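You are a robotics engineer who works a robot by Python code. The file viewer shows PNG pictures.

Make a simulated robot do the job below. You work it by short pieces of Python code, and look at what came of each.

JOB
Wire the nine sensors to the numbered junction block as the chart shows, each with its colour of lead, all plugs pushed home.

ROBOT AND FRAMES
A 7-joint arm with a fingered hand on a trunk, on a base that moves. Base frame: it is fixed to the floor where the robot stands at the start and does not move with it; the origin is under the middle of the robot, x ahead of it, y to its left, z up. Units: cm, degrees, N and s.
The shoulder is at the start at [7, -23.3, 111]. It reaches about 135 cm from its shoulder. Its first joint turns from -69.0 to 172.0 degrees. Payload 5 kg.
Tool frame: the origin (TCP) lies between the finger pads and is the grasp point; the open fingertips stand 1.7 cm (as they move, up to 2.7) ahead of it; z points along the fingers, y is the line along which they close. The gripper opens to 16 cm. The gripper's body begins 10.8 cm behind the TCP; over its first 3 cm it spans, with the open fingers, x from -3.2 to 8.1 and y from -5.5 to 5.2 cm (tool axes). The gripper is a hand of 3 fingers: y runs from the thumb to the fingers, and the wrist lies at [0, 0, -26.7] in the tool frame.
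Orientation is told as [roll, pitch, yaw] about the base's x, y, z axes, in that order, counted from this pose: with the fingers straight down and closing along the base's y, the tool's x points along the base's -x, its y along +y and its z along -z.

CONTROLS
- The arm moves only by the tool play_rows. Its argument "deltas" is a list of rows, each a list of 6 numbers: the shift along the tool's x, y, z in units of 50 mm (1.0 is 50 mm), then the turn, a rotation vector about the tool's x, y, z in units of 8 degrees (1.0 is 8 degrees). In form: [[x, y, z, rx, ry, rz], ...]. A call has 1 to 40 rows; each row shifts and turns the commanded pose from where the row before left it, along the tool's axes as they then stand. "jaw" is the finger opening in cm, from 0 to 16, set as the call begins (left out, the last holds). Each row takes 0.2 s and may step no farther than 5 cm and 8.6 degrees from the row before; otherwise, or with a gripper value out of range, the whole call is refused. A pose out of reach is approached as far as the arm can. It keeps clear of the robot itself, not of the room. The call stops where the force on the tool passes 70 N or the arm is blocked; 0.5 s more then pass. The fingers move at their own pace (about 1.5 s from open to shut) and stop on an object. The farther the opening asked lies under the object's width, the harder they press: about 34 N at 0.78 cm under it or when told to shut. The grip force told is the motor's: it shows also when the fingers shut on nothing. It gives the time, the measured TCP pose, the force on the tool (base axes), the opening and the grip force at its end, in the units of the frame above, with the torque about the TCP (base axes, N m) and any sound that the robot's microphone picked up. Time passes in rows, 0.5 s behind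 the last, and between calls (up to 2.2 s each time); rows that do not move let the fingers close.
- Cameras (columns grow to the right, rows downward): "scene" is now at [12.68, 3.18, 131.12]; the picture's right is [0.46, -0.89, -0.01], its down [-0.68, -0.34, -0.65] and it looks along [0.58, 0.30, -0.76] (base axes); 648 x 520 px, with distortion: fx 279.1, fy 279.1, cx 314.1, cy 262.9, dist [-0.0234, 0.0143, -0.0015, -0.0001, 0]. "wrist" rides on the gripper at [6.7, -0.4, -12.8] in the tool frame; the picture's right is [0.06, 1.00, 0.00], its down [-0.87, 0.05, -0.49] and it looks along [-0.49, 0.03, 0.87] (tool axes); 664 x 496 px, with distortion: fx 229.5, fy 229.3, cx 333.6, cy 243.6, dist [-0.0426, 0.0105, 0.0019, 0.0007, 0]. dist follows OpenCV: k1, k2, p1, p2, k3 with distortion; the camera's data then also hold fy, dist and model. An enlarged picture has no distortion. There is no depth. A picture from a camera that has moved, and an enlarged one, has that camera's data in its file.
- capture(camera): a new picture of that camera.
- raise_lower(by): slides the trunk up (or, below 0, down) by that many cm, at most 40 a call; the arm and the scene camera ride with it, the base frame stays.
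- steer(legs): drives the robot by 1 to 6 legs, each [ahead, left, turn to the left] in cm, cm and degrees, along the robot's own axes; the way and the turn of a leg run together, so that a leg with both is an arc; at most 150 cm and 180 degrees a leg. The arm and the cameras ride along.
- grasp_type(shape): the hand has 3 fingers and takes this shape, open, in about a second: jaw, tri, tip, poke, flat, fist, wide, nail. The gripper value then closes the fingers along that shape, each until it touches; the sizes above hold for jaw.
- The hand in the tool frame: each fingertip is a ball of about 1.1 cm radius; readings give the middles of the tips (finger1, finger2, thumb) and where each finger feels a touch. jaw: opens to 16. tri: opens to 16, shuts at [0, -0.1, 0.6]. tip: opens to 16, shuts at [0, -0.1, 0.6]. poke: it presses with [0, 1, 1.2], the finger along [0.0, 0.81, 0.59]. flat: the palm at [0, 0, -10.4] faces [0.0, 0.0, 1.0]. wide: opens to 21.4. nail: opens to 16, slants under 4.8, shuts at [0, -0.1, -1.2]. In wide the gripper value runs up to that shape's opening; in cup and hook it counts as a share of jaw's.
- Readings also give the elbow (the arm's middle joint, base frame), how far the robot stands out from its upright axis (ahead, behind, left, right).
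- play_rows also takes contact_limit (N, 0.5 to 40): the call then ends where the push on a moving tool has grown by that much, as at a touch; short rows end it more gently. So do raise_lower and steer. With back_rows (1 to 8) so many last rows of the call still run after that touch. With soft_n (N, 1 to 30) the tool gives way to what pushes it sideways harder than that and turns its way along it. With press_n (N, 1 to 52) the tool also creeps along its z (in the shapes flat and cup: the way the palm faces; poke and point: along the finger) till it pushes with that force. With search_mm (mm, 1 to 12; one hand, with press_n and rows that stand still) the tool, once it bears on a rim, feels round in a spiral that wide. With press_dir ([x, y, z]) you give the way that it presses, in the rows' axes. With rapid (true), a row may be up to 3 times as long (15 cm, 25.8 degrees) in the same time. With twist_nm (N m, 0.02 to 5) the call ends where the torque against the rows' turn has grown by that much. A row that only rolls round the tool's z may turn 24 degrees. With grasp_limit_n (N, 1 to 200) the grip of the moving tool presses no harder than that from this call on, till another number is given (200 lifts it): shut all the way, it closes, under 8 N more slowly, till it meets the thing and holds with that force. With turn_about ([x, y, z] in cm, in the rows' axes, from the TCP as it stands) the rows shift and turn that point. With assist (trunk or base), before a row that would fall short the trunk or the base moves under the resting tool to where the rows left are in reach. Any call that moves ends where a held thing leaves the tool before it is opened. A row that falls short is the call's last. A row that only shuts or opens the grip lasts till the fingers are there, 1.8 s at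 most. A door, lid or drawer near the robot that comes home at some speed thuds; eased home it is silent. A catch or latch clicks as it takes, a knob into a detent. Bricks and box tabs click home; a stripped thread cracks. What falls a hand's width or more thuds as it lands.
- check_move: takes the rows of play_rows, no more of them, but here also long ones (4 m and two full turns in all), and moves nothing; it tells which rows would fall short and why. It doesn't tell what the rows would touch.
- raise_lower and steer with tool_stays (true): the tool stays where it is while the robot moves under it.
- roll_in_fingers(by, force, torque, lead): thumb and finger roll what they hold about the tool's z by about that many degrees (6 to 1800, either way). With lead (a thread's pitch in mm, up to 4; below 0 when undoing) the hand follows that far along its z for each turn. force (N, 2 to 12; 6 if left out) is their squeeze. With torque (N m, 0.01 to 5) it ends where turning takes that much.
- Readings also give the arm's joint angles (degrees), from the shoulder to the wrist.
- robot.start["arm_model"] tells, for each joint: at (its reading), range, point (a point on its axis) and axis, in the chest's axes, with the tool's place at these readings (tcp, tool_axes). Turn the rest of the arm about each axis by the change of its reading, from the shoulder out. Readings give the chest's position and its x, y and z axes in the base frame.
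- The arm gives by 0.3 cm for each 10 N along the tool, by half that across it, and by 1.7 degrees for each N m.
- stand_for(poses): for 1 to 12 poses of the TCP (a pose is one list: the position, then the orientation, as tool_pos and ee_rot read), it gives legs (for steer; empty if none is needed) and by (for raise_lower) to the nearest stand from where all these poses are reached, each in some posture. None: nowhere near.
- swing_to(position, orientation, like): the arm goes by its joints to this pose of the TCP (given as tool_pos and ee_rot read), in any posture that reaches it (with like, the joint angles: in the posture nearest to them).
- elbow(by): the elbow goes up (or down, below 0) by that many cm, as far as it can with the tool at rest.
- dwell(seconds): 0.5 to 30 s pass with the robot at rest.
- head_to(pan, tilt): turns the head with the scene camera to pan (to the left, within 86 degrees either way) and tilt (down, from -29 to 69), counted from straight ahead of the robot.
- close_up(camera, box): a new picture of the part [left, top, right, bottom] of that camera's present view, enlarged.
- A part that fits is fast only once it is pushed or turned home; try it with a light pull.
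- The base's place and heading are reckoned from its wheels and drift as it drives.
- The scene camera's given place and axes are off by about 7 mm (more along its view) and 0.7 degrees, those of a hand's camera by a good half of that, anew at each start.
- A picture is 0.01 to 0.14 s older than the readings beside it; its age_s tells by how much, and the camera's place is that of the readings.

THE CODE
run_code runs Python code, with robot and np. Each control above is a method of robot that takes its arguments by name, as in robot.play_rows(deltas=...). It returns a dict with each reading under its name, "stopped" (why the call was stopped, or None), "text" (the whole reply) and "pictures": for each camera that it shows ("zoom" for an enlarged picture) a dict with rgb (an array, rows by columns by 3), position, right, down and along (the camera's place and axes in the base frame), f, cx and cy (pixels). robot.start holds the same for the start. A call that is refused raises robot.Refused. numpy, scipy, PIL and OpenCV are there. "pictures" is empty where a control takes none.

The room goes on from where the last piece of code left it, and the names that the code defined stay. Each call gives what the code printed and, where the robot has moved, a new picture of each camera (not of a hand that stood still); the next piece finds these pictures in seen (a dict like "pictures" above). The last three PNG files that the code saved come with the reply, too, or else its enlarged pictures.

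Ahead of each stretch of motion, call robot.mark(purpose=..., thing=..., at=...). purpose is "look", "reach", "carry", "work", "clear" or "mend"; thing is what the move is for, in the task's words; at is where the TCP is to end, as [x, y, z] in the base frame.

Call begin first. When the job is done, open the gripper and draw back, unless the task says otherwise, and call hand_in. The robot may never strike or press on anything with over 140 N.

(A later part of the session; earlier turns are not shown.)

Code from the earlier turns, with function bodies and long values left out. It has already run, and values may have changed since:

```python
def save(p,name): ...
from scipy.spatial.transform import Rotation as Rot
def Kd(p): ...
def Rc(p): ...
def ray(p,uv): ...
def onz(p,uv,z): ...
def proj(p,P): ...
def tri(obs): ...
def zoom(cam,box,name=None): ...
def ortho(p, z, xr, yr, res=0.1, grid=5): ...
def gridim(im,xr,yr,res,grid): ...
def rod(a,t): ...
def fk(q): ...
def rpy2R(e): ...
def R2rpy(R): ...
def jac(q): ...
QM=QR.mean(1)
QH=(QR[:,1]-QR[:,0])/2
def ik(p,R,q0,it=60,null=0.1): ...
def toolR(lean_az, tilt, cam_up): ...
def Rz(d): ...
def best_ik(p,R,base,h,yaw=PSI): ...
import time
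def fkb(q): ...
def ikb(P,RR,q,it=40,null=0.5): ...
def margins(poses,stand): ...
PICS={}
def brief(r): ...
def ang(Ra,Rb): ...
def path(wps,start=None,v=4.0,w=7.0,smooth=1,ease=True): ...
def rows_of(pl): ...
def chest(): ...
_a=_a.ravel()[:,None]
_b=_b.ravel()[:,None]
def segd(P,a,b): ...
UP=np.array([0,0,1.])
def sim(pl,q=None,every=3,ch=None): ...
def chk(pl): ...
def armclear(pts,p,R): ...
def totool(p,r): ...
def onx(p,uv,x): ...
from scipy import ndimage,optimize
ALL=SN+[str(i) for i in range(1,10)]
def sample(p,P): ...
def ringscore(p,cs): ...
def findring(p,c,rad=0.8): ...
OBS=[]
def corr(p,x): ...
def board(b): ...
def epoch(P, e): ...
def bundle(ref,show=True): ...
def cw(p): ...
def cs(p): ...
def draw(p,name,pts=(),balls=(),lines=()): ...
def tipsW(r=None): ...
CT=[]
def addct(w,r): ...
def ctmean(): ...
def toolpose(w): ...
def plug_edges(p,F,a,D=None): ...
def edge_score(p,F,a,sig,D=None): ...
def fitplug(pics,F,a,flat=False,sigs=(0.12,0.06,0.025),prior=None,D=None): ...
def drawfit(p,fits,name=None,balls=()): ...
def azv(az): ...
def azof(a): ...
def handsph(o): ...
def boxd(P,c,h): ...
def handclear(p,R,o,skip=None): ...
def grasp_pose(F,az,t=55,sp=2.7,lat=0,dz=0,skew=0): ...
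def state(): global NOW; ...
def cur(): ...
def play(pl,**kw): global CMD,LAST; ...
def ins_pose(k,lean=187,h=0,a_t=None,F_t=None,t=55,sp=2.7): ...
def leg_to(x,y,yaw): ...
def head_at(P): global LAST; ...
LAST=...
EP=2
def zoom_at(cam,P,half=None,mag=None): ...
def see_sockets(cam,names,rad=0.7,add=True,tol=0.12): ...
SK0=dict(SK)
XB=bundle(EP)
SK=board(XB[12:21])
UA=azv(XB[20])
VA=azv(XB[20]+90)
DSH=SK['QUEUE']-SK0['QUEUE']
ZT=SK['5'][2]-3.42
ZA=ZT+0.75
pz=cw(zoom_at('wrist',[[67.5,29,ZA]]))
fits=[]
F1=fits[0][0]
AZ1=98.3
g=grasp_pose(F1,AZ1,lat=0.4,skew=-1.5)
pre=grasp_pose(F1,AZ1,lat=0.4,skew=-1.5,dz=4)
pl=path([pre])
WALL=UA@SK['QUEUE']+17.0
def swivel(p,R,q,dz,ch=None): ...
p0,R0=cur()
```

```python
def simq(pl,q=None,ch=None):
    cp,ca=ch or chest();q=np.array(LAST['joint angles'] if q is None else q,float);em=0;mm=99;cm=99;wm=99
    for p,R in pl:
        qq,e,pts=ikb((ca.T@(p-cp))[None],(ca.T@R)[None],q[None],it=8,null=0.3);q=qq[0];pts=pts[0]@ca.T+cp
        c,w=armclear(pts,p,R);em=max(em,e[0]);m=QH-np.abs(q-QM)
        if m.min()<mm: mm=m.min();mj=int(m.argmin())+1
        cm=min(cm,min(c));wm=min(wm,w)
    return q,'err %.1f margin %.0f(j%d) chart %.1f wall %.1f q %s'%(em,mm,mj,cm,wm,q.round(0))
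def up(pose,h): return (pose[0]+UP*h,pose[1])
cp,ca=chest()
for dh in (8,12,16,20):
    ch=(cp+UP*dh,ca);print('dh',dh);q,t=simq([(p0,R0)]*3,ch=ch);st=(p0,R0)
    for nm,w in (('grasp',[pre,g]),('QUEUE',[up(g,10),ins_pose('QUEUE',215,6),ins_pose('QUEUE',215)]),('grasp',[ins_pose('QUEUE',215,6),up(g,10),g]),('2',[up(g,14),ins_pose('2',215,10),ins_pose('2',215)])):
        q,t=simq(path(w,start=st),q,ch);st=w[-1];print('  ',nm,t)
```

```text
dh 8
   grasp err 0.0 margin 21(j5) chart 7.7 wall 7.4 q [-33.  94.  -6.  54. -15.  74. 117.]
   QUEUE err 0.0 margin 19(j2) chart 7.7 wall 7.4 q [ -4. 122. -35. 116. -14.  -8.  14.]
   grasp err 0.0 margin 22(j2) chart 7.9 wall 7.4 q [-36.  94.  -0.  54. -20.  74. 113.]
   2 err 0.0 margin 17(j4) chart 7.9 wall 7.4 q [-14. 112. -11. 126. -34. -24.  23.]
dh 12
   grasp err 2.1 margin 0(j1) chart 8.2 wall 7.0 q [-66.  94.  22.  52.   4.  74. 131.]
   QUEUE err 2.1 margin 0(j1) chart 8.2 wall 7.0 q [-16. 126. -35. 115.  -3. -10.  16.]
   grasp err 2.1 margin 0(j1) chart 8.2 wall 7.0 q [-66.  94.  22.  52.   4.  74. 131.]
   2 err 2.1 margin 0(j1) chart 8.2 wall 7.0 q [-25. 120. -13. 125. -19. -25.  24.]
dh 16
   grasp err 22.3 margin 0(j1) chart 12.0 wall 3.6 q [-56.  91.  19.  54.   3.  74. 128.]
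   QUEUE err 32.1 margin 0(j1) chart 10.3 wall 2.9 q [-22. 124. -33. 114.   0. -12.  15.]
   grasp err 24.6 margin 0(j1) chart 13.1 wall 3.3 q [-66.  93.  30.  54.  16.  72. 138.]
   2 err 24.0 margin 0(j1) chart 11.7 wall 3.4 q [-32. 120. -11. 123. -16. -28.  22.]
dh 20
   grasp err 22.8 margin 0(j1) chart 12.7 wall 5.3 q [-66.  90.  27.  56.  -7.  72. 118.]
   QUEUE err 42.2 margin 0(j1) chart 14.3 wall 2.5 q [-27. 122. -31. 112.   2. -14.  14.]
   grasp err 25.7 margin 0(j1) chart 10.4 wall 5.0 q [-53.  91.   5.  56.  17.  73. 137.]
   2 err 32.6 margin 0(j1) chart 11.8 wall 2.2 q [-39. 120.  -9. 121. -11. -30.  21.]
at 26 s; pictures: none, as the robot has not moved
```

```python
CH=np.array([[25.6,14.5,84],[30.5,-27.3,84],[46.4,-26.0,109.8],[41.5,15.9,109.8]])
CHP=(1-_b)*((1-_a)*CH[0]+_a*CH[1])+_b*((1-_a)*CH[3]+_a*CH[2])
CHE=np.vstack([np.linspace(CH[3],CH[2],22),np.linspace(CH[0],CH[3],10),np.linspace(CH[1],CH[2],10)])
def bsegd(a,b):
    d=b-a;t=np.clip(((CHE[None]-a[:,None])*d[:,None]).sum(2)/(d*d).sum(1)[:,None],0,1)
    return np.linalg.norm(CHE[None]-a[:,None]-t[...,None]*d[:,None],axis=2).min(1)
def stand_now():
    x,y,h=LAST['robot x, y, heading'];return np.array([x,y,h,LAST['chest position'][2]-110.9])
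def bsim(stands,segs,q0=None,st0=None,start=None,it=7):
    """stands: n x 4; the robot first moves under the resting tool, then runs the segments"""
    S=np.array(stands,float);n=len(S);q=np.tile(np.array(LAST['joint angles'] if q0 is None else q0,float),(n,1));s0=stand_now() if st0 is None else np.array(st0,float);start=start or cur()
    cp0,ca0=chest();sn=stand_now();off=Rz(-sn[2])@(cp0-[sn[0],sn[1],110.9+sn[3]]);tilt=Rz(-sn[2])@ca0
    def step(St,p,R,q):
        Rb=Rot.from_euler('z',St[:,2:3],degrees=True).as_matrix();c=np.c_[St[:,:2],110.9+St[:,3]]+Rb@off;Rb=Rb@tilt;RT=Rb.transpose(0,2,1)
        q,e,pts=ikb((RT@(p-c)[:,:,None])[:,:,0],RT@R,q,it=it,null=0.6);pts=pts@RT+c[:,None]
        cl=np.min([bsegd(pts[:,1],pts[:,3])-1.5,bsegd(pts[:,3],pts[:,4]),bsegd(pts[:,4],pts[:,5])],0)
        return q,np.where(e>0.3,-e,(QH-np.abs(q-QM)).min(1)),cl,(WALL-pts[:,3:6]@UA).min(1)
    out=[]
    for seg in [None]+list(segs):
        M=np.full(n,99.);C=M.copy();W=M.copy()
        if seg is None: items=[(s0+(S-s0)*t,*start) for t in np.linspace(0,1,9)]
        else: items=[(S,p,R) for p,R in path(seg,start=start,v=4.5,w=8)];start=seg[-1]
        for St,p,R in items:
            q,m,c,w=step(St,p,R,q);M=np.minimum(M,m);C=np.minimum(C,c);W=np.minimum(W,w)
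        out.append((M,C,W,q.copy()))
    return out
def report(S,out,k=8,cw_=2.0):
    M=np.min([o[0] for o in out],0);C=np.min([o[1] for o in out],0);W=np.min([o[2] for o in out],0)
    sc=np.minimum(np.minimum(M,(C-6)*cw_+4),(W-4)*8)
    for i in np.argsort(-sc)[:k]: print(np.array(S[i]).round(0),'margin',[int(o[0][i]) for o in out],'chart',[round(float(o[1][i]),1) for o in out],'wall %.1f'%W[i])
S=[(x,y,yaw,h) for x in (-41,-35,-29,-23) for y in (38,44,50,56,62) for yaw in (25,32,40,48) for h in (5.7,10,15,20)]
segs=[[pre,g],[up(g,10),ins_pose('QUEUE',215,6),ins_pose('QUEUE',215)],[ins_pose('QUEUE',215,6),up(g,10),g],[up(g,14),ins_pose('2',215,10),ins_pose('2',215)]]
t0=time.time();out=bsim(S,segs);report(S,out,12);print(time.time()-t0)
```

```text
[-35  50  48  20] margin [15, 31, 22, 22, 12] chart [21.0, 10.5, 10.5, 10.5, 10.5] wall 7.4
[-35  56  48  20] margin [15, 29, 22, 22, 10] chart [21.0, 10.4, 10.4, 10.5, 10.5] wall 7.4
[-35  50  48  15] margin [15, 27, 21, 21, 10] chart [21.0, 9.4, 9.4, 9.3, 9.3] wall 7.4
[-35  44  48  15] margin [15, 29, 21, 21, 12] chart [21.0, 9.1, 9.1, 9.1, 9.1] wall 7.4
[-35  62  48  20] margin [15, 26, 19, 21, 10] chart [21.0, 10.1, 10.1, 11.2, 11.2] wall 7.4
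[-35  38  48  15] margin [15, 30, 14, 14, 15] chart [20.9, 8.8, 8.8, 8.8, 8.8] wall 7.4
[-35  56  40  15] margin [15, 12, 13, 10, 10] chart [21.0, 8.8, 8.7, 8.9, 8.9] wall 7.4
[-35  56  48  15] margin [15, 26, 21, 21, 9] chart [21.0, 9.6, 9.6, 9.6, 9.6] wall 7.4
[-29  50  32  10] margin [15, 15, 15, 11, 9] chart [21.0, 8.8, 8.8, 8.5, 8.5] wall 7.4
[-35  62  48  15] margin [15, 25, 16, 18, 8] chart [21.0, 9.9, 9.9, 10.1, 10.1] wall 7.4
[-35  50  40  15] margin [15, 10, 11, 8, 9] chart [21.0, 9.0, 9.0, 9.0, 9.0] wall 7.4
[-35  56  48  10] margin [15, 24, 17, 19, 8] chart [21.0, 8.4, 8.4, 8.1, 8.1] wall 7.4
8.517318964004517
at 26 s; pictures: none, as the robot has not moved
```

```python
robot.mark(purpose='reach',thing='yellow lead behind the sensors, first plug',at=[69.7,28.4,85.6])
LAST=robot.steer(legs=[leg_to(-34.5,52,48.3)],tool_stays=True);brief(LAST)
LAST=robot.raise_lower(by=16,tool_stays=True);brief(LAST)
EP=3
def reloc(names,cam='wrist',rad=0.9,tol=0.3):
    global XB,SK,UA,VA,ZT,ZA,WALL,DSH
    S0_=dict(SK);see_sockets(cam,names,rad=rad,tol=tol)
    XB=bundle(EP,show=False);SK=board(XB[12:21]);UA=azv(XB[20]);VA=azv(XB[20]+90);DSH=SK['QUEUE']-S0_['QUEUE']
    ZT=SK['5'][2]-HB;ZA=ZT+0.75;WALL=UA@SK['QUEUE']+17.0;print('shift',DSH,'board',XB[12:21],'wrist',XB[:6])
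HB=3.42
reloc(['LIFT','CLAMP','READER','QUEUE','NEST','DOOR','1','2','3','4','5','6','7','8'])
F1=F1+DSH*[1,1,0]
g=grasp_pose(F1,97.5,lat=0.4,skew=-0.7);pre=up(g,4)
pl=path([pre]);sim(pl+[g],every=2);chk(pl+[g]);
```

```text
{'time': 29.7, 'stopped': None, 'tool_pos': [66.62, 26.45, 102.41], 'ee_rot': [-0.2, 45.1, -84.0], 'ft_force': [-0.4, -1.2, 0.7], 'opening': 2.97, 'grip_force': 0.1, 'joint angles': [39.6, 106.7, -43.7, 70.2, -77.3, 56.5, 109.8], 'robot x, y, heading': [-34.55, 51.89, 48.2]}
{'time': 32.5, 'stopped': None, 'tool_pos': [66.76, 26.48, 102.12], 'ee_rot': [-0.2, 45.1, -84.1], 'ft_force': [-0.1, 0.5, 0.3], 'opening': 2.97, 'grip_force': 0.1, 'joint angles': [53.4, 103.6, -70.1, 73.7, -58.1, 54.6, 116.2], 'robot x, y, heading': [-34.56, 51.89, 48.2]}
wrist [('LIFT', [0.08, 0.07], 3930), ('CLAMP', [0.07, 0.05], 3835), ('READER', [0.06, 0.02], 4830), ('QUEUE', [0.04, 0.01], 4741), ('NEST', [0.02, -0.01], 4010), ('DOOR', [0.01, -0.03], 5672), ('1', [0.05, 0.09], 5129), ('2', [0.04, 0.07], 5906), ('3', [0.04, 0.05], 6119), ('4', [0.03, 0.05], 3834), ('5', [0.01, 0.03], 4211), ('6', [0.01, 0.02], 6236), ('7', [0.0, 0.0], 10416), ('8', [-0.01, -0.01], 9043)] kept 14
shift [ 0.07 -0.05  0.01] board [57.84 46.87 89.89  7.   49.6  45.89 87.27  4.5   6.85] wrist [-0.24 -0.02 -0.15 -0.27  0.32  0.5 ]
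0 [ 66.8  26.5 102.1] [ 52. 103. -69.  72. -58.  55. 116.] e0.0 elb [ 25.  -1. 139.] ([34.3, 24.3, 28.5, 26.3], 10.6)
2 [67.9 27.2 97.5] [ 53. 101. -77.  70. -47.  59. 111.] e0.0 elb [ 26.   0. 137.] ([31.9, 20.2, 26.8, 27.3], 9.5)
4 [69.4 28.2 91.4] [ 56.  96. -88.  65. -31.  66. 106.] e0.0 elb [ 28.   2. 133.] ([27.6, 14.9, 24.4, 29.2], 7.8)
6 [69.8 28.4 85.8] [  60.   93. -102.   61.  -13.   69.  114.] e0.0 elb [ 30.   4. 131.] ([24.6, 10.8, 23.1, 30.8], 7.4)
every row is in reach
fingertips at the last pose, as now bent (base frame): [[71.2, 30.3, 87.6], [72.6, 28.9, 85.4], [67.4, 27.8, 84.8]]
at 33 s; pictures: scene, wrist, 056_zoom.png
```

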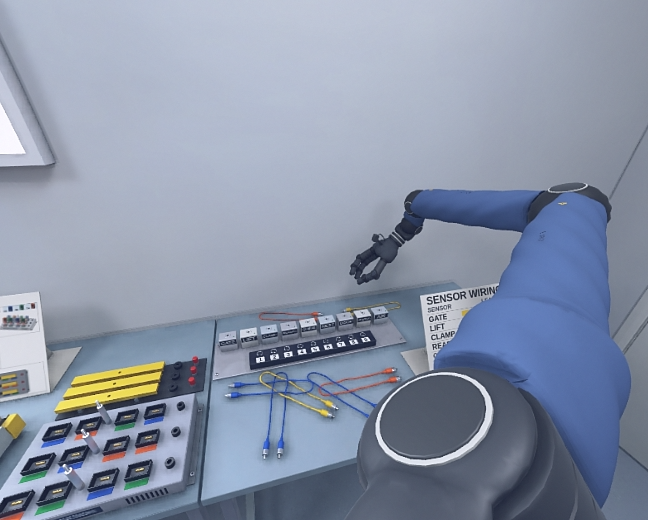

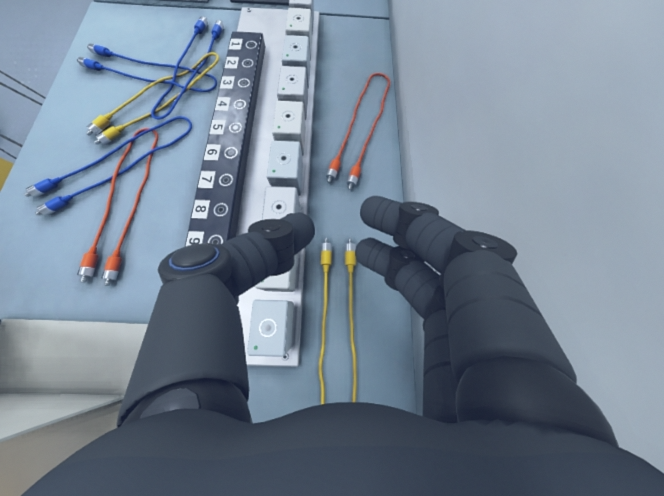

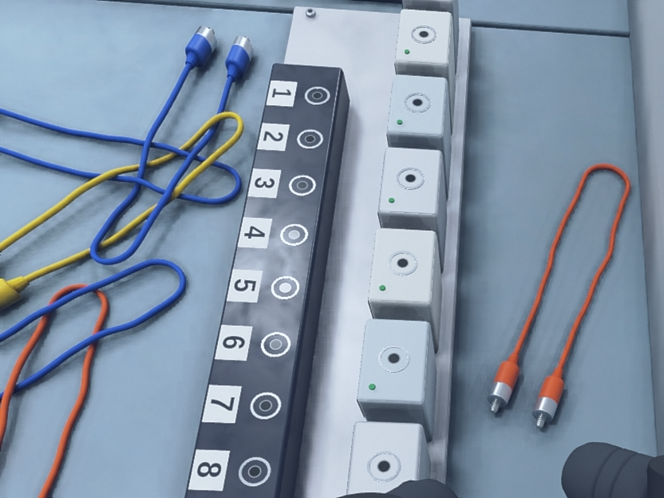

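```python
r=play(path([pre]),jaw=1.7)
def tipsW():
    p,R=cur();return np.array(LAST['fingertips'])@R.T+p
pz=cw(zoom_at('wrist',[F1+[1.5,2,0],F1+[-4.5,-5,0]]));fits=[]
for F0 in (F1,F1+[-3.37,-0.47,0]):
    F,a,sc=fitplug([pz],[F0[0],F0[1],ZA],azv(97.5),flat=True);print(F,azof(a),sc);fits.append((F,a))
drawfit(pz,fits,'a.png',balls=[(t,1.1) for t in tipsW()]);print(tipsW())
zoom('scene',[330,220,500,356],'b.png');
```

```text
t 34.7 stop None pos [69.72 28.47 89.79] err [-0.05  0.06 -0.05] ang 0.1 F [-0.2, 0.0, -0.6] open 1.75 grip 0.1 q [58.2, 95.5, -92.2, 64.4, -27.0, 67.0, 105.0] elb [28.05, 2.89, 132.68]
    torque: [0.01, -0.01, -0.01] | fingertips: [[1.47, 1.97, 0.61], [-1.53, 1.91, 0.7], [0.03, -2.09, 0.51]] | joints allow a turn about the tool's z of: [80.0, -350.0]
[69.56 31.07 84.6 ] 91.04540259806653 0.152937114238739
[65.98 30.88 84.6 ] 92.17175517910826 0.10585007816553116
[[70.7  30.32 91.21]
 [72.04 28.97 88.89]
 [67.81 28.18 88.83]]
at 35 s; pictures: scene, wrist, a.png, b.png
```

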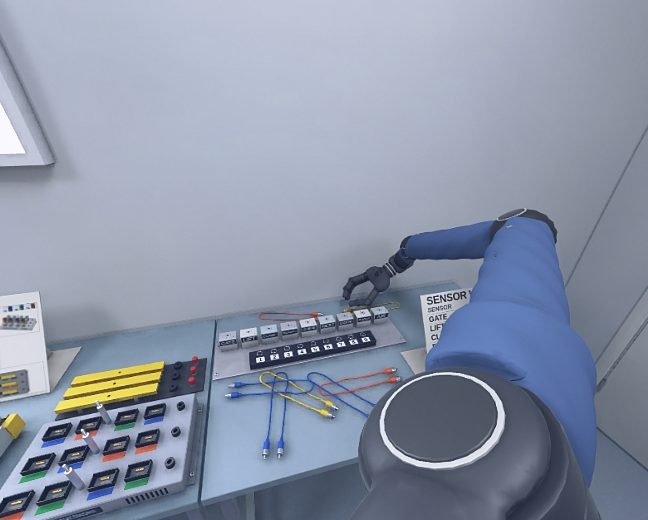

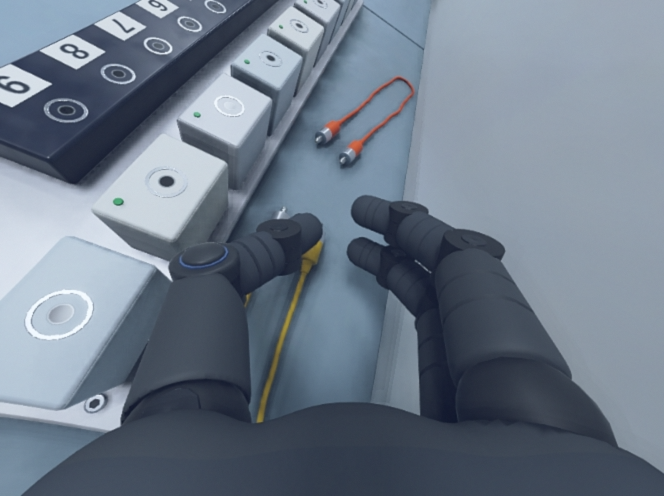

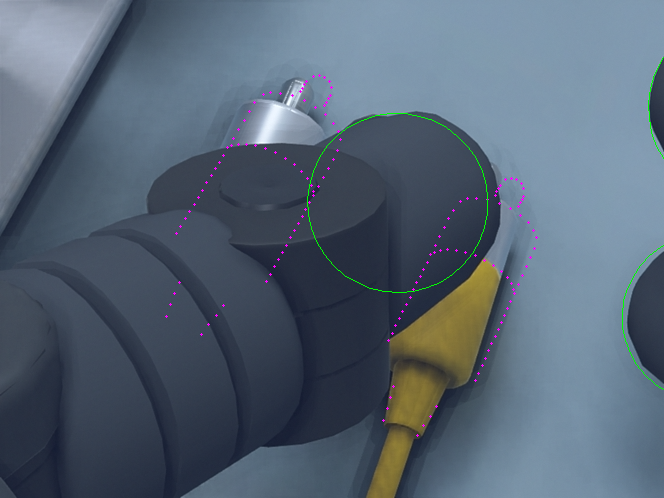

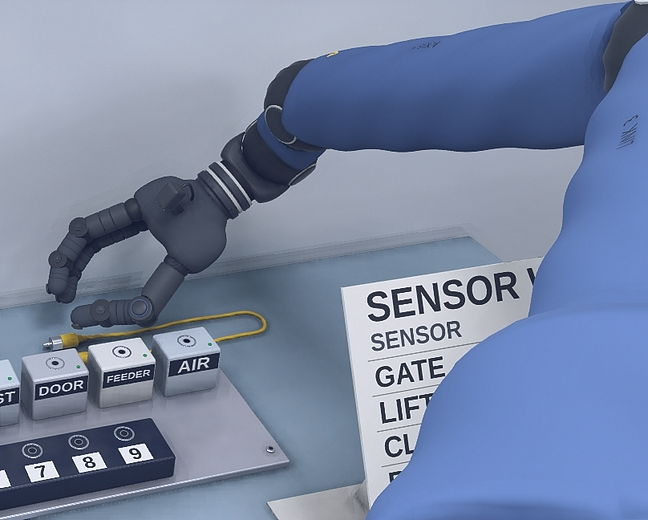

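```python
reloc(['QUEUE','NEST','FEEDER','8','9','7','AIR'],rad=0.5,tol=0.2)
XB=bundle(EP)
zz=zoom_at('wrist',[F1+[1.5,2,0],F1+[-4.5,-5,0]]);pz=cw(zz)
F1=np.array([F1[0],F1[1],ZA]);print(F1,ZT)
drawfit(pz,[(F1,azv(97.3)),(F1+[-3.37,-0.47,0],azv(97.3))],'a.png',balls=[(t,1.1) for t in tipsW()]);
```

```text
wrist [('QUEUE', [-0.03, 0.06], 3588), ('NEST', [-0.03, 0.05], 4491), ('FEEDER', [-0.02, 0.05], 8116), ('8', [-0.05, 0.08], 13150), ('9', [-0.04, 0.08], 13947), ('7', [-0.06, 0.09], 10531), ('AIR', [-0.03, 0.08], 2818)] kept 7
shift [-0.03  0.06 -0.03] board [57.81 46.92 89.85  7.   49.56 45.94 87.24  4.5   6.91] wrist [-0.23 -0.05 -0.12 -0.29  0.32  0.41]
wrist [-0.23 -0.05 -0.12 -0.29  0.32  0.41] sd [0.07 0.06 0.15 0.04 0.06 0.11]
scene [ 0.23 -0.21  0.05  0.04 -0.71  0.02] sd [0.17 0.14 0.12 0.06 0.1  0.09]
board [57.81 46.92 89.85  7.   49.56 45.94 87.24  4.5   6.91] sd [0.09 0.1  0.14 0.   0.09 0.11 0.14 0.   0.12]
epochs [0, 1, 2] [-0.38  0.22  0.13 -0.12 -0.02  0.22 -0.06  0.    0.16]
rms cm [0.013, 0.005, 0.004, 0.004, 0.005, 0.003, 0.004, 0.005]
per view max [0.02 0.05 0.08 0.06 0.07 0.08]
[69.3  31.12 84.57] 83.81759655835954
at 35 s; pictures: a.png
```

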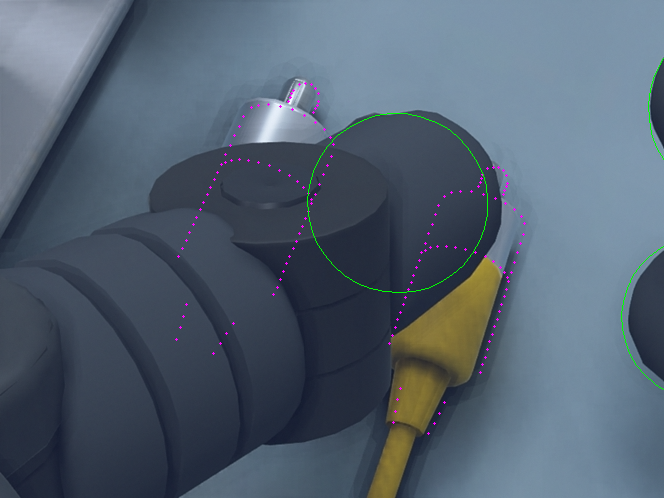

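```python
F1=np.array([69.21,31.17,ZA]);g=grasp_pose(F1,97.4,lat=0.38,skew=-0.6)
r=play(path([up(g,0.8),up(g,-0.4)],v=1.2,ease=False),contact_limit=4);print(tipsW(),ZT)
zz=zoom('wrist',[255,170,425,297]);drawfit(cw(zz),[(F1,azv(97.3))],'a.png',balls=[(t,1.1) for t in tipsW()]);
```

```text
t 37.0 stop stopped in row 4: the force on the tool changed by as much as was asked; the commanded pose now lies on the row's line, as far along as the tool got pos [69.59 28.25 86.41] err [-0.07 -0.21  1.  ] ang 0.2 F [1.3, 0.3, 0.4] open 1.67 grip 0.1 q [60.6, 94.0, -100.1, 63.4, -16.1, 67.4, 111.9] elb [28.7, 3.52, 131.73]
    torque: [-0.01, 0.01, -0.02] | fingertips: [[1.47, 1.97, 0.61], [-1.53, 1.91, 0.7], [0.05, -1.97, 0.52]] | touch: [-, -, [-0.71, -2.28, 1.83]] | joints allow a turn about the tool's z of: [70.0, -310.0] | stopped in row 4: the force on the tool changed by as much as was asked; the commanded pose now lies on the row's line, as far along as the tool got
[[70.63 30.07 87.81]
 [71.95 28.7  85.49]
 [67.82 28.   85.49]] 83.81759655835954
at 37 s; pictures: scene, wrist, a.png
```

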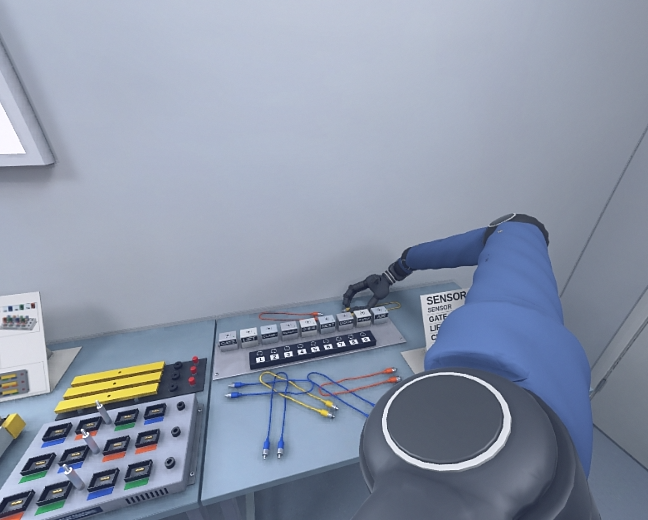

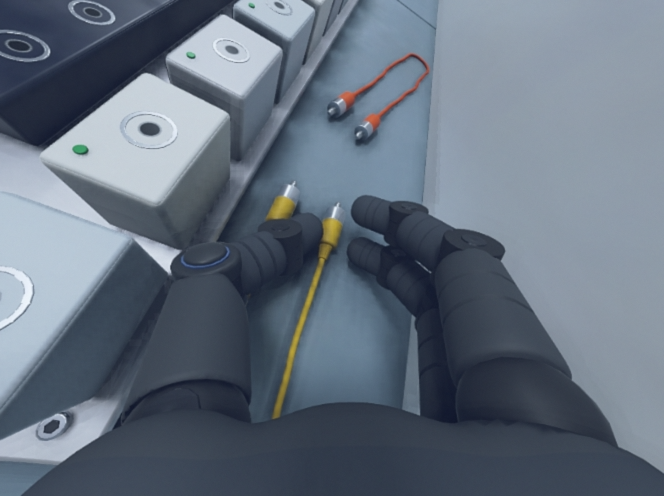

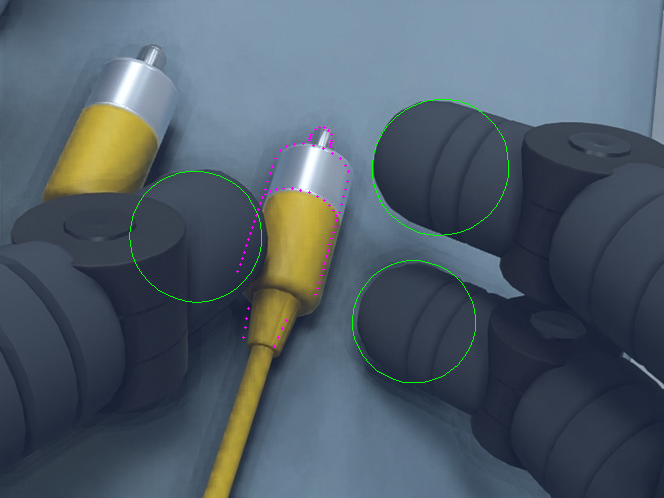

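```python
zs=zoom_at('scene',[F1]);ps=cs(zs)
F,a,sc=fitplug([cw(zz)],F1,azv(96),flat=True,sigs=(0.06,0.03));print(F,azof(a),sc)
drawfit(ps,[(F,a)],'a.png',balls=[(t,1.1) for t in tipsW()])
F2,a2,sc=fitplug([cw(zz)],F,a,sigs=(0.04,0.02));print(F2,a2,sc)
drawfit(cw(zz),[(F2,a2)],'b.png')
print(LAST['touch'],np.array(CT).mean(0),np.array(CT).std(0),ctmean()[0])
```

```text
[69.32 31.19 84.57] 96.46322707420445 0.30607306957244873
[69.29 31.17 84.51] [-0.13  0.99 -0.03] 0.26773717999458313
[None, None, [-0.71, -2.28, 1.83]] [  6.61  -0.37 -12.76  -0.41  -0.39   1.47] [0.08 0.07 0.09 0.   0.   0.  ] [  6.67  -0.39 -12.79]
at 37 s; pictures: a.png, b.png
```

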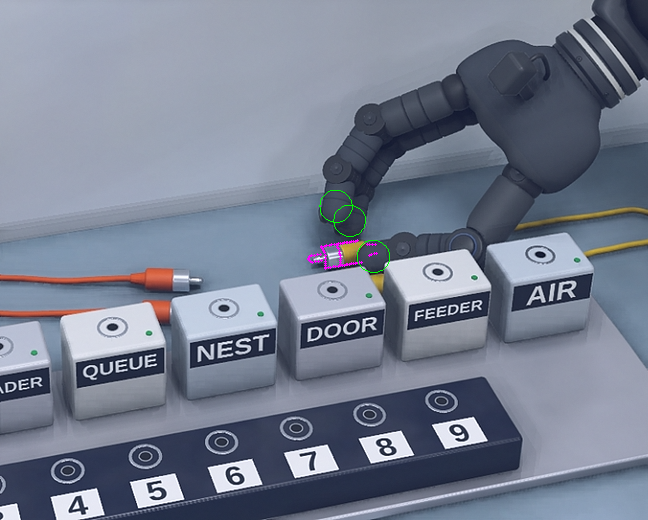

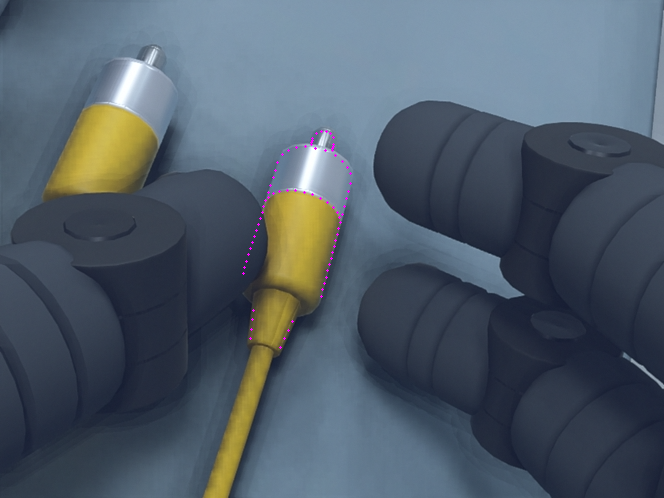

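```python
def rot_about(pose,axis,deg,pt):
    Q=rod(np.array(axis,float)/np.linalg.norm(axis),np.radians(deg));return (Q@(pose[0]-pt)+pt,Q@pose[1])
p,R=cur();T=tipsW();g1=rot_about((p,R),azv(97),3,T[2]);g1=(g1[0]+azv(97)*0.3-UA*0.2,g1[1])
print('finger2 would go',(g1[1]@np.array(LAST['fingertips'][1])+g1[0])-T[1])
pl=path([g1],v=0.3,w=1.5,ease=False);pl+=[g1]*3
r=play(pl,press_n=4,press_dir=[float(x) for x in R.T@-UP]);print(tipsW(),ZT)
def touchW():
    p,R=cur();return [None if t is None else (R@np.array(t)+p).round(2).tolist() for t in LAST.get('touch',[])]
print(touchW())
zz=zoom('wrist',[255,170,425,297]);drawfit(cw(zz),[(F,a)],'a.png',balls=[(t,1.1) for t in tipsW()]);
```

```text
finger2 would go [-0.24  0.27 -0.22]
t 38.6 stop None pos [69.52 28.56 86.24] err [ 0.08  0.06 -0.07] ang 0.2 F [0.2, -0.3, 5.8] open 1.65 grip 0.0 q [59.6, 92.7, -97.9, 61.6, -22.2, 68.9, 109.6] elb [29.48, 4.41, 131.64]
    mean force: [0.29, -0.44, 2.41] | torque: [0.05, 0.06, 0.0] | fingertips: [[1.47, 1.97, 0.61], [-1.53, 1.91, 0.7], [0.05, -1.97, 0.52]] | touch: [-, [-2.1, 1.7, 1.89], [-0.73, -2.24, 1.84]] | joints allow a turn about the tool's z of: [60.0, -340.0]
[[70.59 30.42 87.57]
 [71.79 29.03 85.2 ]
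 [67.66 28.34 85.42]] 83.81759655835954
[None, [71.69, 29.65, 84.02], [67.58, 28.94, 83.99]]
at 39 s; pictures: scene, wrist, a.png
```

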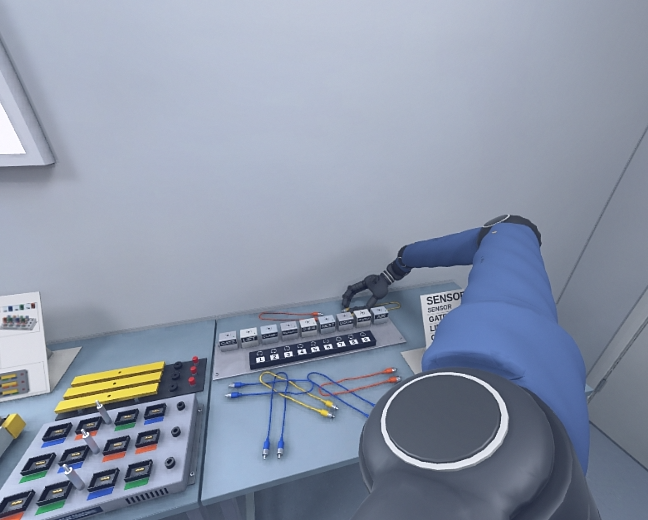

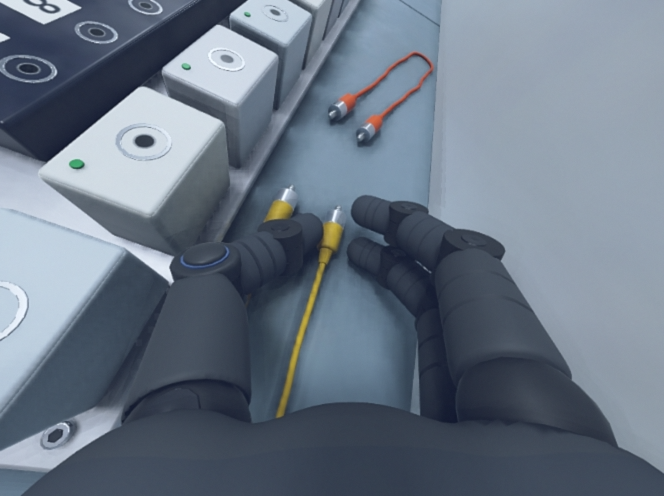

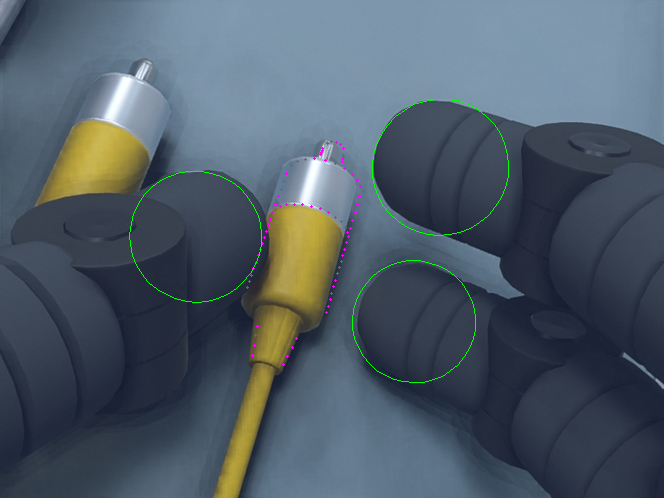

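```python
robot.mark(purpose='carry',thing='yellow lead, plug for QUEUE',at=[57,47,92.5])
p,R=cur()
r=play([(p,R)]*3,jaw=0.3,press_n=3,press_dir=[float(x) for x in R.T@-UP]);print(tipsW(),touchW())
zz=zoom('wrist',[275,185,405,282]);drawfit(cw(zz),[],'a.png',balls=[(t,1.1) for t in tipsW()]);
p,R=cur()
r=play(path([(p+UP*5,R)],v=1.6));print(tipsW(),touchW())
zz=zoom('wrist',[275,185,405,282]);drawfit(cw(zz),[],'b.png',balls=[(t,1.1) for t in tipsW()]);
zs=zoom_at('scene',[cur()[0]]);save(zs,'c.png')
```

```text
t 39.5 stop None pos [69.54 28.48 86.3 ] err [ 0.02 -0.08  0.06] ang 0.3 F [1.8, -0.9, 5.2] open 0.01 grip 23.4 q [59.7, 92.9, -97.9, 61.7, -21.8, 68.7, 109.8] elb [29.33, 4.46, 131.45]
    mean force: [1.54, -0.26, 5.2] | torque: [0.05, -0.14, -0.03] | fingertips: [[1.51, 0.81, 0.57], [-1.46, 1.6, 0.76], [0.03, -1.02, 0.45]] | touch: [-, [-2.0, 1.29, 1.64], [-0.7, -0.45, 0.86]] | joints allow a turn about the tool's z of: [60.0, -340.0]
[[69.55 29.96 87.36]
 [71.49 28.94 85.2 ]
 [68.55 28.53 85.77]] [None, [71.34, 29.29, 84.19], [69.32, 28.7, 85.14]]
t 41.5 stop None pos [69.71 28.63 91.24] err [ 0.18  0.14 -0.06] ang 0.1 F [-0.3, -0.3, 0.9] open 0.01 grip 33.8 q [56.7, 95.0, -87.6, 63.2, -36.5, 67.6, 101.1] elb [28.75, 3.21, 133.2]
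    torque: [-0.03, -0.04, -0.02] | fingertips: [[1.59, 0.4, 0.43], [-1.48, 0.49, 0.44], [-0.01, -0.29, 0.08]] | joints allow a turn about the tool's z of: [80.0, -360.0]
[[69.34 29.88 92.33]
 [70.72 28.43 90.  ]
 [69.44 28.59 91.11]] []
at 41 s; pictures: scene, wrist, a.png, b.png, c.png
```

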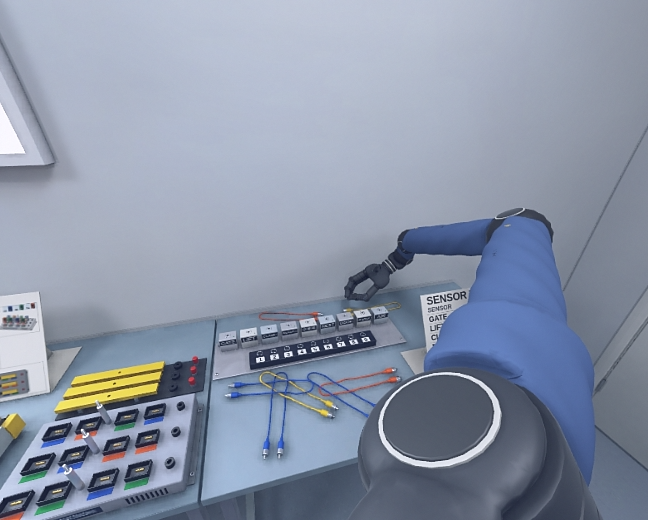

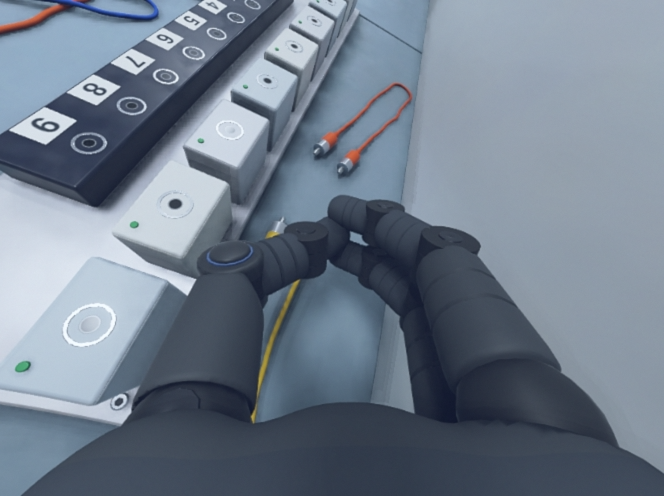

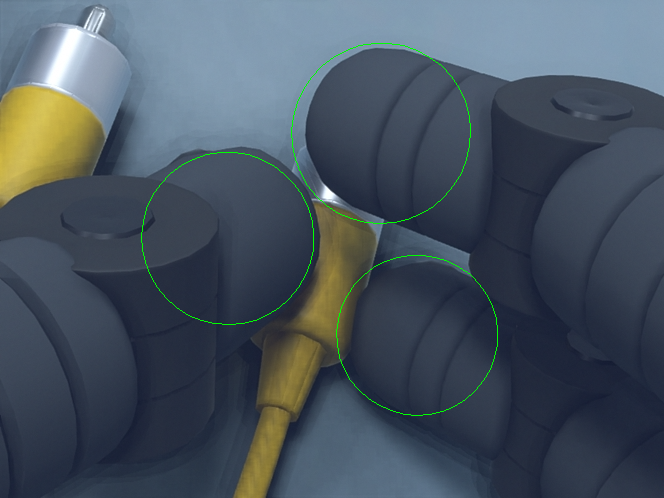

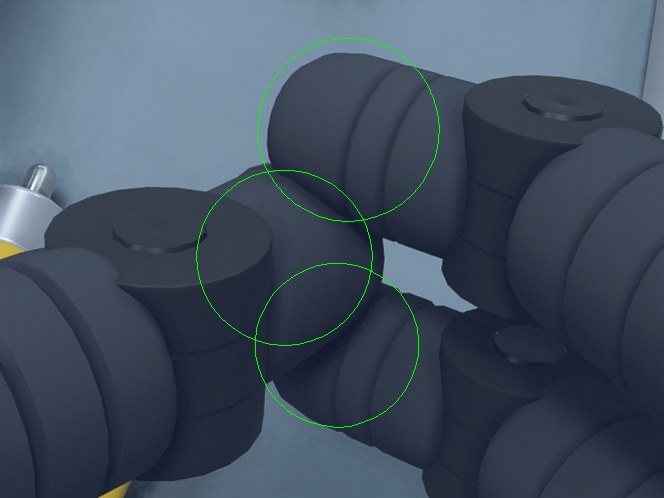

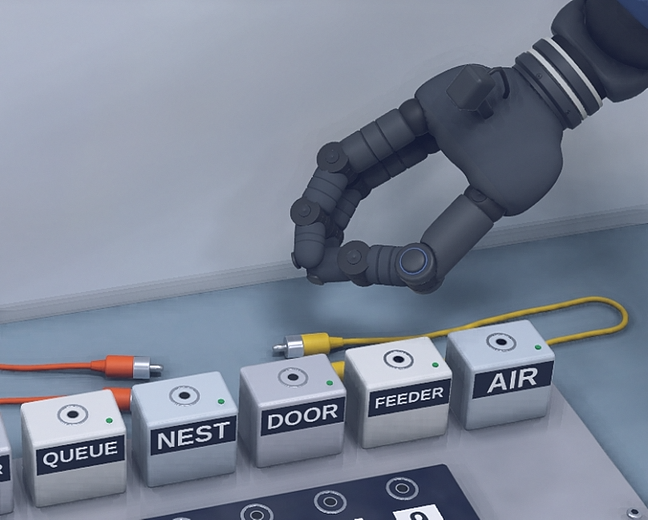

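```python
import inspect
ZBLOCK=87.40;HB=3.40
def bundle(ref,show=True):
    eps=sorted({o[4] for o in OBS}-{ref});pics={}
    for o in OBS: pics.setdefault(id(o[1]),[]).append(o)
    keys=sorted({tuple(np.round(o[1]['position'],2)) for o in OBS})
    def res(x,parts=False):
        B=board(x[12:21]);E={ref:np.zeros(3)};E.update({e:x[21+3*i:24+3*i] for i,e in enumerate(eps)});n0=21+3*len(eps);N=x[n0:].reshape(-1,6);out=[]
        for os in pics.values():
            cam,pic,_,_,ep=os[0];q=corr(pic,(x[:6] if cam=='w' else x[6:12])+N[keys.index(tuple(np.round(pic['position'],2)))])
            P=np.array([epoch(B[o[2]],E[ep]) for o in os]);dist=np.linalg.norm(P-q['position'],axis=1)[:,None]
            out.append(((proj(q,P)-np.array([o[3] for o in os]))/pic['f']*dist/0.01).ravel())
        if parts: return out,N
        pr=np.r_[x[:3]/0.3,x[3:6]/0.3,x[6:9]/[0.5,0.5,0.8],x[9:12]/0.5,x[21:n0]/1.0,(N/([0.05]*3+[0.08]*3)).ravel(),(x[15]-7)/0.002,(x[19]-4.5)/0.002,(x[18]-ZBLOCK)/0.03]
        return np.r_[np.concatenate(out),pr]
    x0=np.r_[XB[:21],np.zeros(3*len(eps)+6*len(keys))]
    so=optimize.least_squares(res,x0,loss='soft_l1',f_scale=2.0,max_nfev=25);x=so.x;sd=np.sqrt(np.diag(np.linalg.inv(so.jac.T@so.jac)))
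    if show:
        print('wrist',x[:6],'sd',sd[:6]);print('scene',x[6:12],'sd',sd[6:12]);print('board',x[12:21],'sd',sd[12:21]);print('epochs',eps,x[21:21+3*len(eps)])
        o_,N=res(x,True);print('rms cm',[round(float(np.sqrt((o**2).mean())*0.01),3) for o in o_]);print('per view max',np.abs(N).max(0))
    return x
see_sockets('scene',ALL,rad=0.6,tol=0.3)
reloc(['QUEUE','NEST','FEEDER','8','9','7','6'],rad=0.5,tol=0.2);XB=bundle(EP)
ps=cs(zs);F,a,sc=fitplug([ps],onz(ps,(285,348),ZA),azv(97),flat=True,sigs=(0.1,0.05));print(F,azof(a),sc,ZT)
drawfit(ps,[(F,a)],'a.png')
print(tri([(cw(PICS['w3p']),(399,121)),(cw(PICS['w2z']),(174,332)),(cs(PICS['s2z']),(431,133))]))
```

```text
scene [('GATE', [-0.06, -0.15], 4090), ('LIFT', [-0.06, -0.14], 5865), ('CLAMP', [-0.05, -0.13], 4629), ('READER', [-0.03, -0.13], 3482), ('QUEUE', [-0.02, -0.12], 5225), ('NEST', [-0.01, -0.13], 4265), ('DOOR', [0.01, -0.12], 3104), ('FEEDER', [0.01, -0.12], 6168), ('AIR', [0.02, -0.13], 4244), ('1', [-0.04, -0.16], 5043), ('2', [-0.04, -0.15], 4683), ('3', [-0.03, -0.15], 4313), ('4', [-0.02, -0.15], 5070), ('5', [-0.02, -0.14], 4465), ('6', [-0.01, -0.14], 4323), ('7', [-0.01, -0.14], 3400), ('8', [0.0, -0.14], 2793), ('9', [0.0, -0.14], 3063)] kept 18
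wrist [('QUEUE', [0.05, 0.15], 5640), ('NEST', [0.05, 0.13], 6936), ('FEEDER', [0.06, 0.06], 10066), ('8', [0.03, 0.08], 21295), ('9', [0.03, 0.06], 24109), ('7', [0.02, 0.1], 18761), ('6', [0.02, 0.13], 12789)] kept 7
shift [-0.03 -0.1   0.16] board [57.78 46.83 90.01  7.   49.54 45.83 87.4   4.5   6.96] wrist [-0.26 -0.03 -0.29 -0.29  0.31  0.4 ]
wrist [-0.26 -0.03 -0.29 -0.29  0.31  0.4 ] sd [0.06 0.06 0.05 0.04 0.05 0.1 ]
scene [ 0.25 -0.34 -0.06  0.04 -0.71  0.03] sd [0.15 0.09 0.07 0.06 0.08 0.07]
board [57.78 46.83 90.01  7.   49.54 45.83 87.4   4.5   6.96] sd [0.08 0.07 0.03 0.   0.07 0.07 0.03 0.   0.09]
epochs [0, 1, 2] [-0.34  0.33  0.06 -0.1   0.04  0.16 -0.07  0.06  0.09]
rms cm [0.013, 0.005, 0.004, 0.004, 0.005, 0.002, 0.004, 0.006, 0.005, 0.005]
per view max [0.07 0.06 0.07 0.04 0.06 0.1 ]
[68.97 31.08 84.75] 93.37128203881178 0.47231051325798035 83.99640083203133
(array([69.  , 32.04, 84.71]), [0.085, 0.065, 0.072])
at 41 s; pictures: a.png
```

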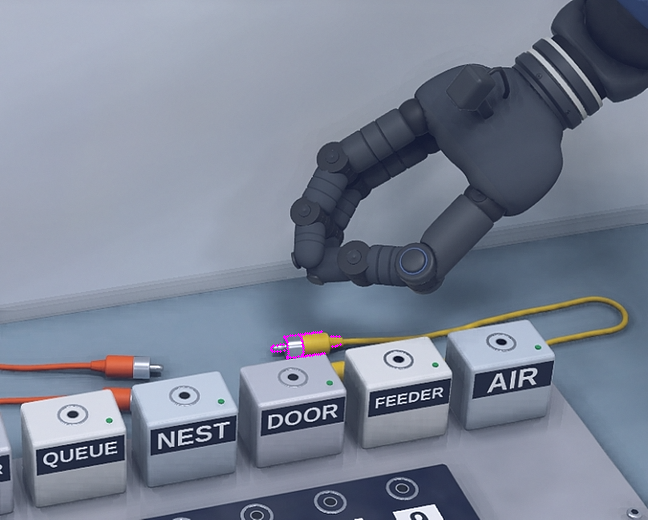

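```python
PHI=25.5;CC=np.array([-0.75,-0.02,0.6])
NAIL=np.array([[-0.57,-0.21,1.19],[-0.78,-0.27,1.32]])
def grasp_pose(F,az,t=63,sp=2.6,lat=0,dz=0,skew=0,roll=2.5):
    a=azv(az);Re=rod(azv(az+skew),np.radians(roll))@toolR(az+180+skew,t,True);R=Re@Rz(-PHI)
    tips=np.array([[-1.52,1.65,0.68],[0.03,-1.68,0.52]]);low=min(((tips+NAIL-CC)@R.T)[:,2].min(),((tips-CC)@R.T)[:,2].min()-1.1)
    c=np.array([F[0],F[1],ZT-low+dz])-a*sp+azv(az-90)*lat
    return c-R@CC,R
F1=np.array([69.1,31.1,ZA]);g=grasp_pose(F1,96)
print(g,handclear(*g,1.2),(np.array([[-1.52,1.65,0.68],[0.03,-1.68,0.52]])+NAIL)@g[1].T+g[0])
pl=path([up(g,1.3)],v=2,w=4);sim(pl+[g],every=5);chk(pl+[g])
robot.mark(purpose='mend',thing='yellow lead behind the sensors, first plug',at=[float(x) for x in g[0]])
r=play(pl,jaw=1.2)
def look_plug(F,az,name='a.png',sigs=(0.1,0.05,0.025)):
    pz=cw(zoom_at('wrist',[np.array(F)+azv(az)*1.5,np.array(F)-azv(az)*4.5],mag=5))
    F,a,sc=fitplug([pz],[F[0],F[1],ZA],azv(az),flat=True,sigs=sigs);print('plug',F,'az %.1f score %.2f'%(azof(a),sc))
    drawfit(pz,[(F,a)],name,balls=[(t,1.1) for t in tipsW()]);return F,azof(a)
F1,AZ1=look_plug(F1,96);print(tipsW())
```

```text
(array([69.13, 28.26, 86.12]), array([[-0.44,  0.89, -0.11],
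       [ 0.37,  0.29,  0.88],
       [ 0.82,  0.34, -0.45]])) {'table': 0.12, 'wall': 1.99, 'sens': 0.91, 'block': 10.37, 'chart': 26.35} [[71.12 29.57 84.05]
 [67.51 29.05 84.  ]]
0 [69.7 28.6 91.2] [ 56.  94. -87.  61. -37.  68. 100.] e0.0 elb [ 30.   4. 132.] ([26.0, 15.0, 26.1, 30.3], 6.8)
5 [69.1 28.3 86.1] [ 117.   94. -147.   58.    6.   75.  129.] e21.7 elb [ 30.   4. 129.] ([23.0, 11.4, 25.3, 33.3], 3.0)
every row is in reach
fingertips at the last pose, as now bent (base frame): [[68.5, 29.2, 87.3], [69.9, 28.2, 84.8], [68.5, 28.2, 85.9]]
t 48.8 stop None pos [68.85 28.3  87.29] err [-0.28  0.04 -0.12] ang 0.7 F [0.6, 0.1, 0.4] open 1.11 grip 0.0 q [-23.6, 88.7, -30.6, 55.1, 43.5, 74.0, 159.8] elb [29.82, 5.38, 128.05]
    torque: [0.02, 0.06, 0.0] | fingertips: [[1.51, 1.68, 0.64], [-1.46, 1.57, 0.76], [0.01, -1.84, 0.4]] | joints allow a turn about the tool's z of: [20.0, -360.0]
plug [69.21 31.2  84.75] az 90.2 score 0.20
[[69.62 29.91 88.82]
 [70.79 28.91 86.28]
 [67.15 28.11 86.5 ]]
at 49 s; pictures: scene, wrist, a.png
```

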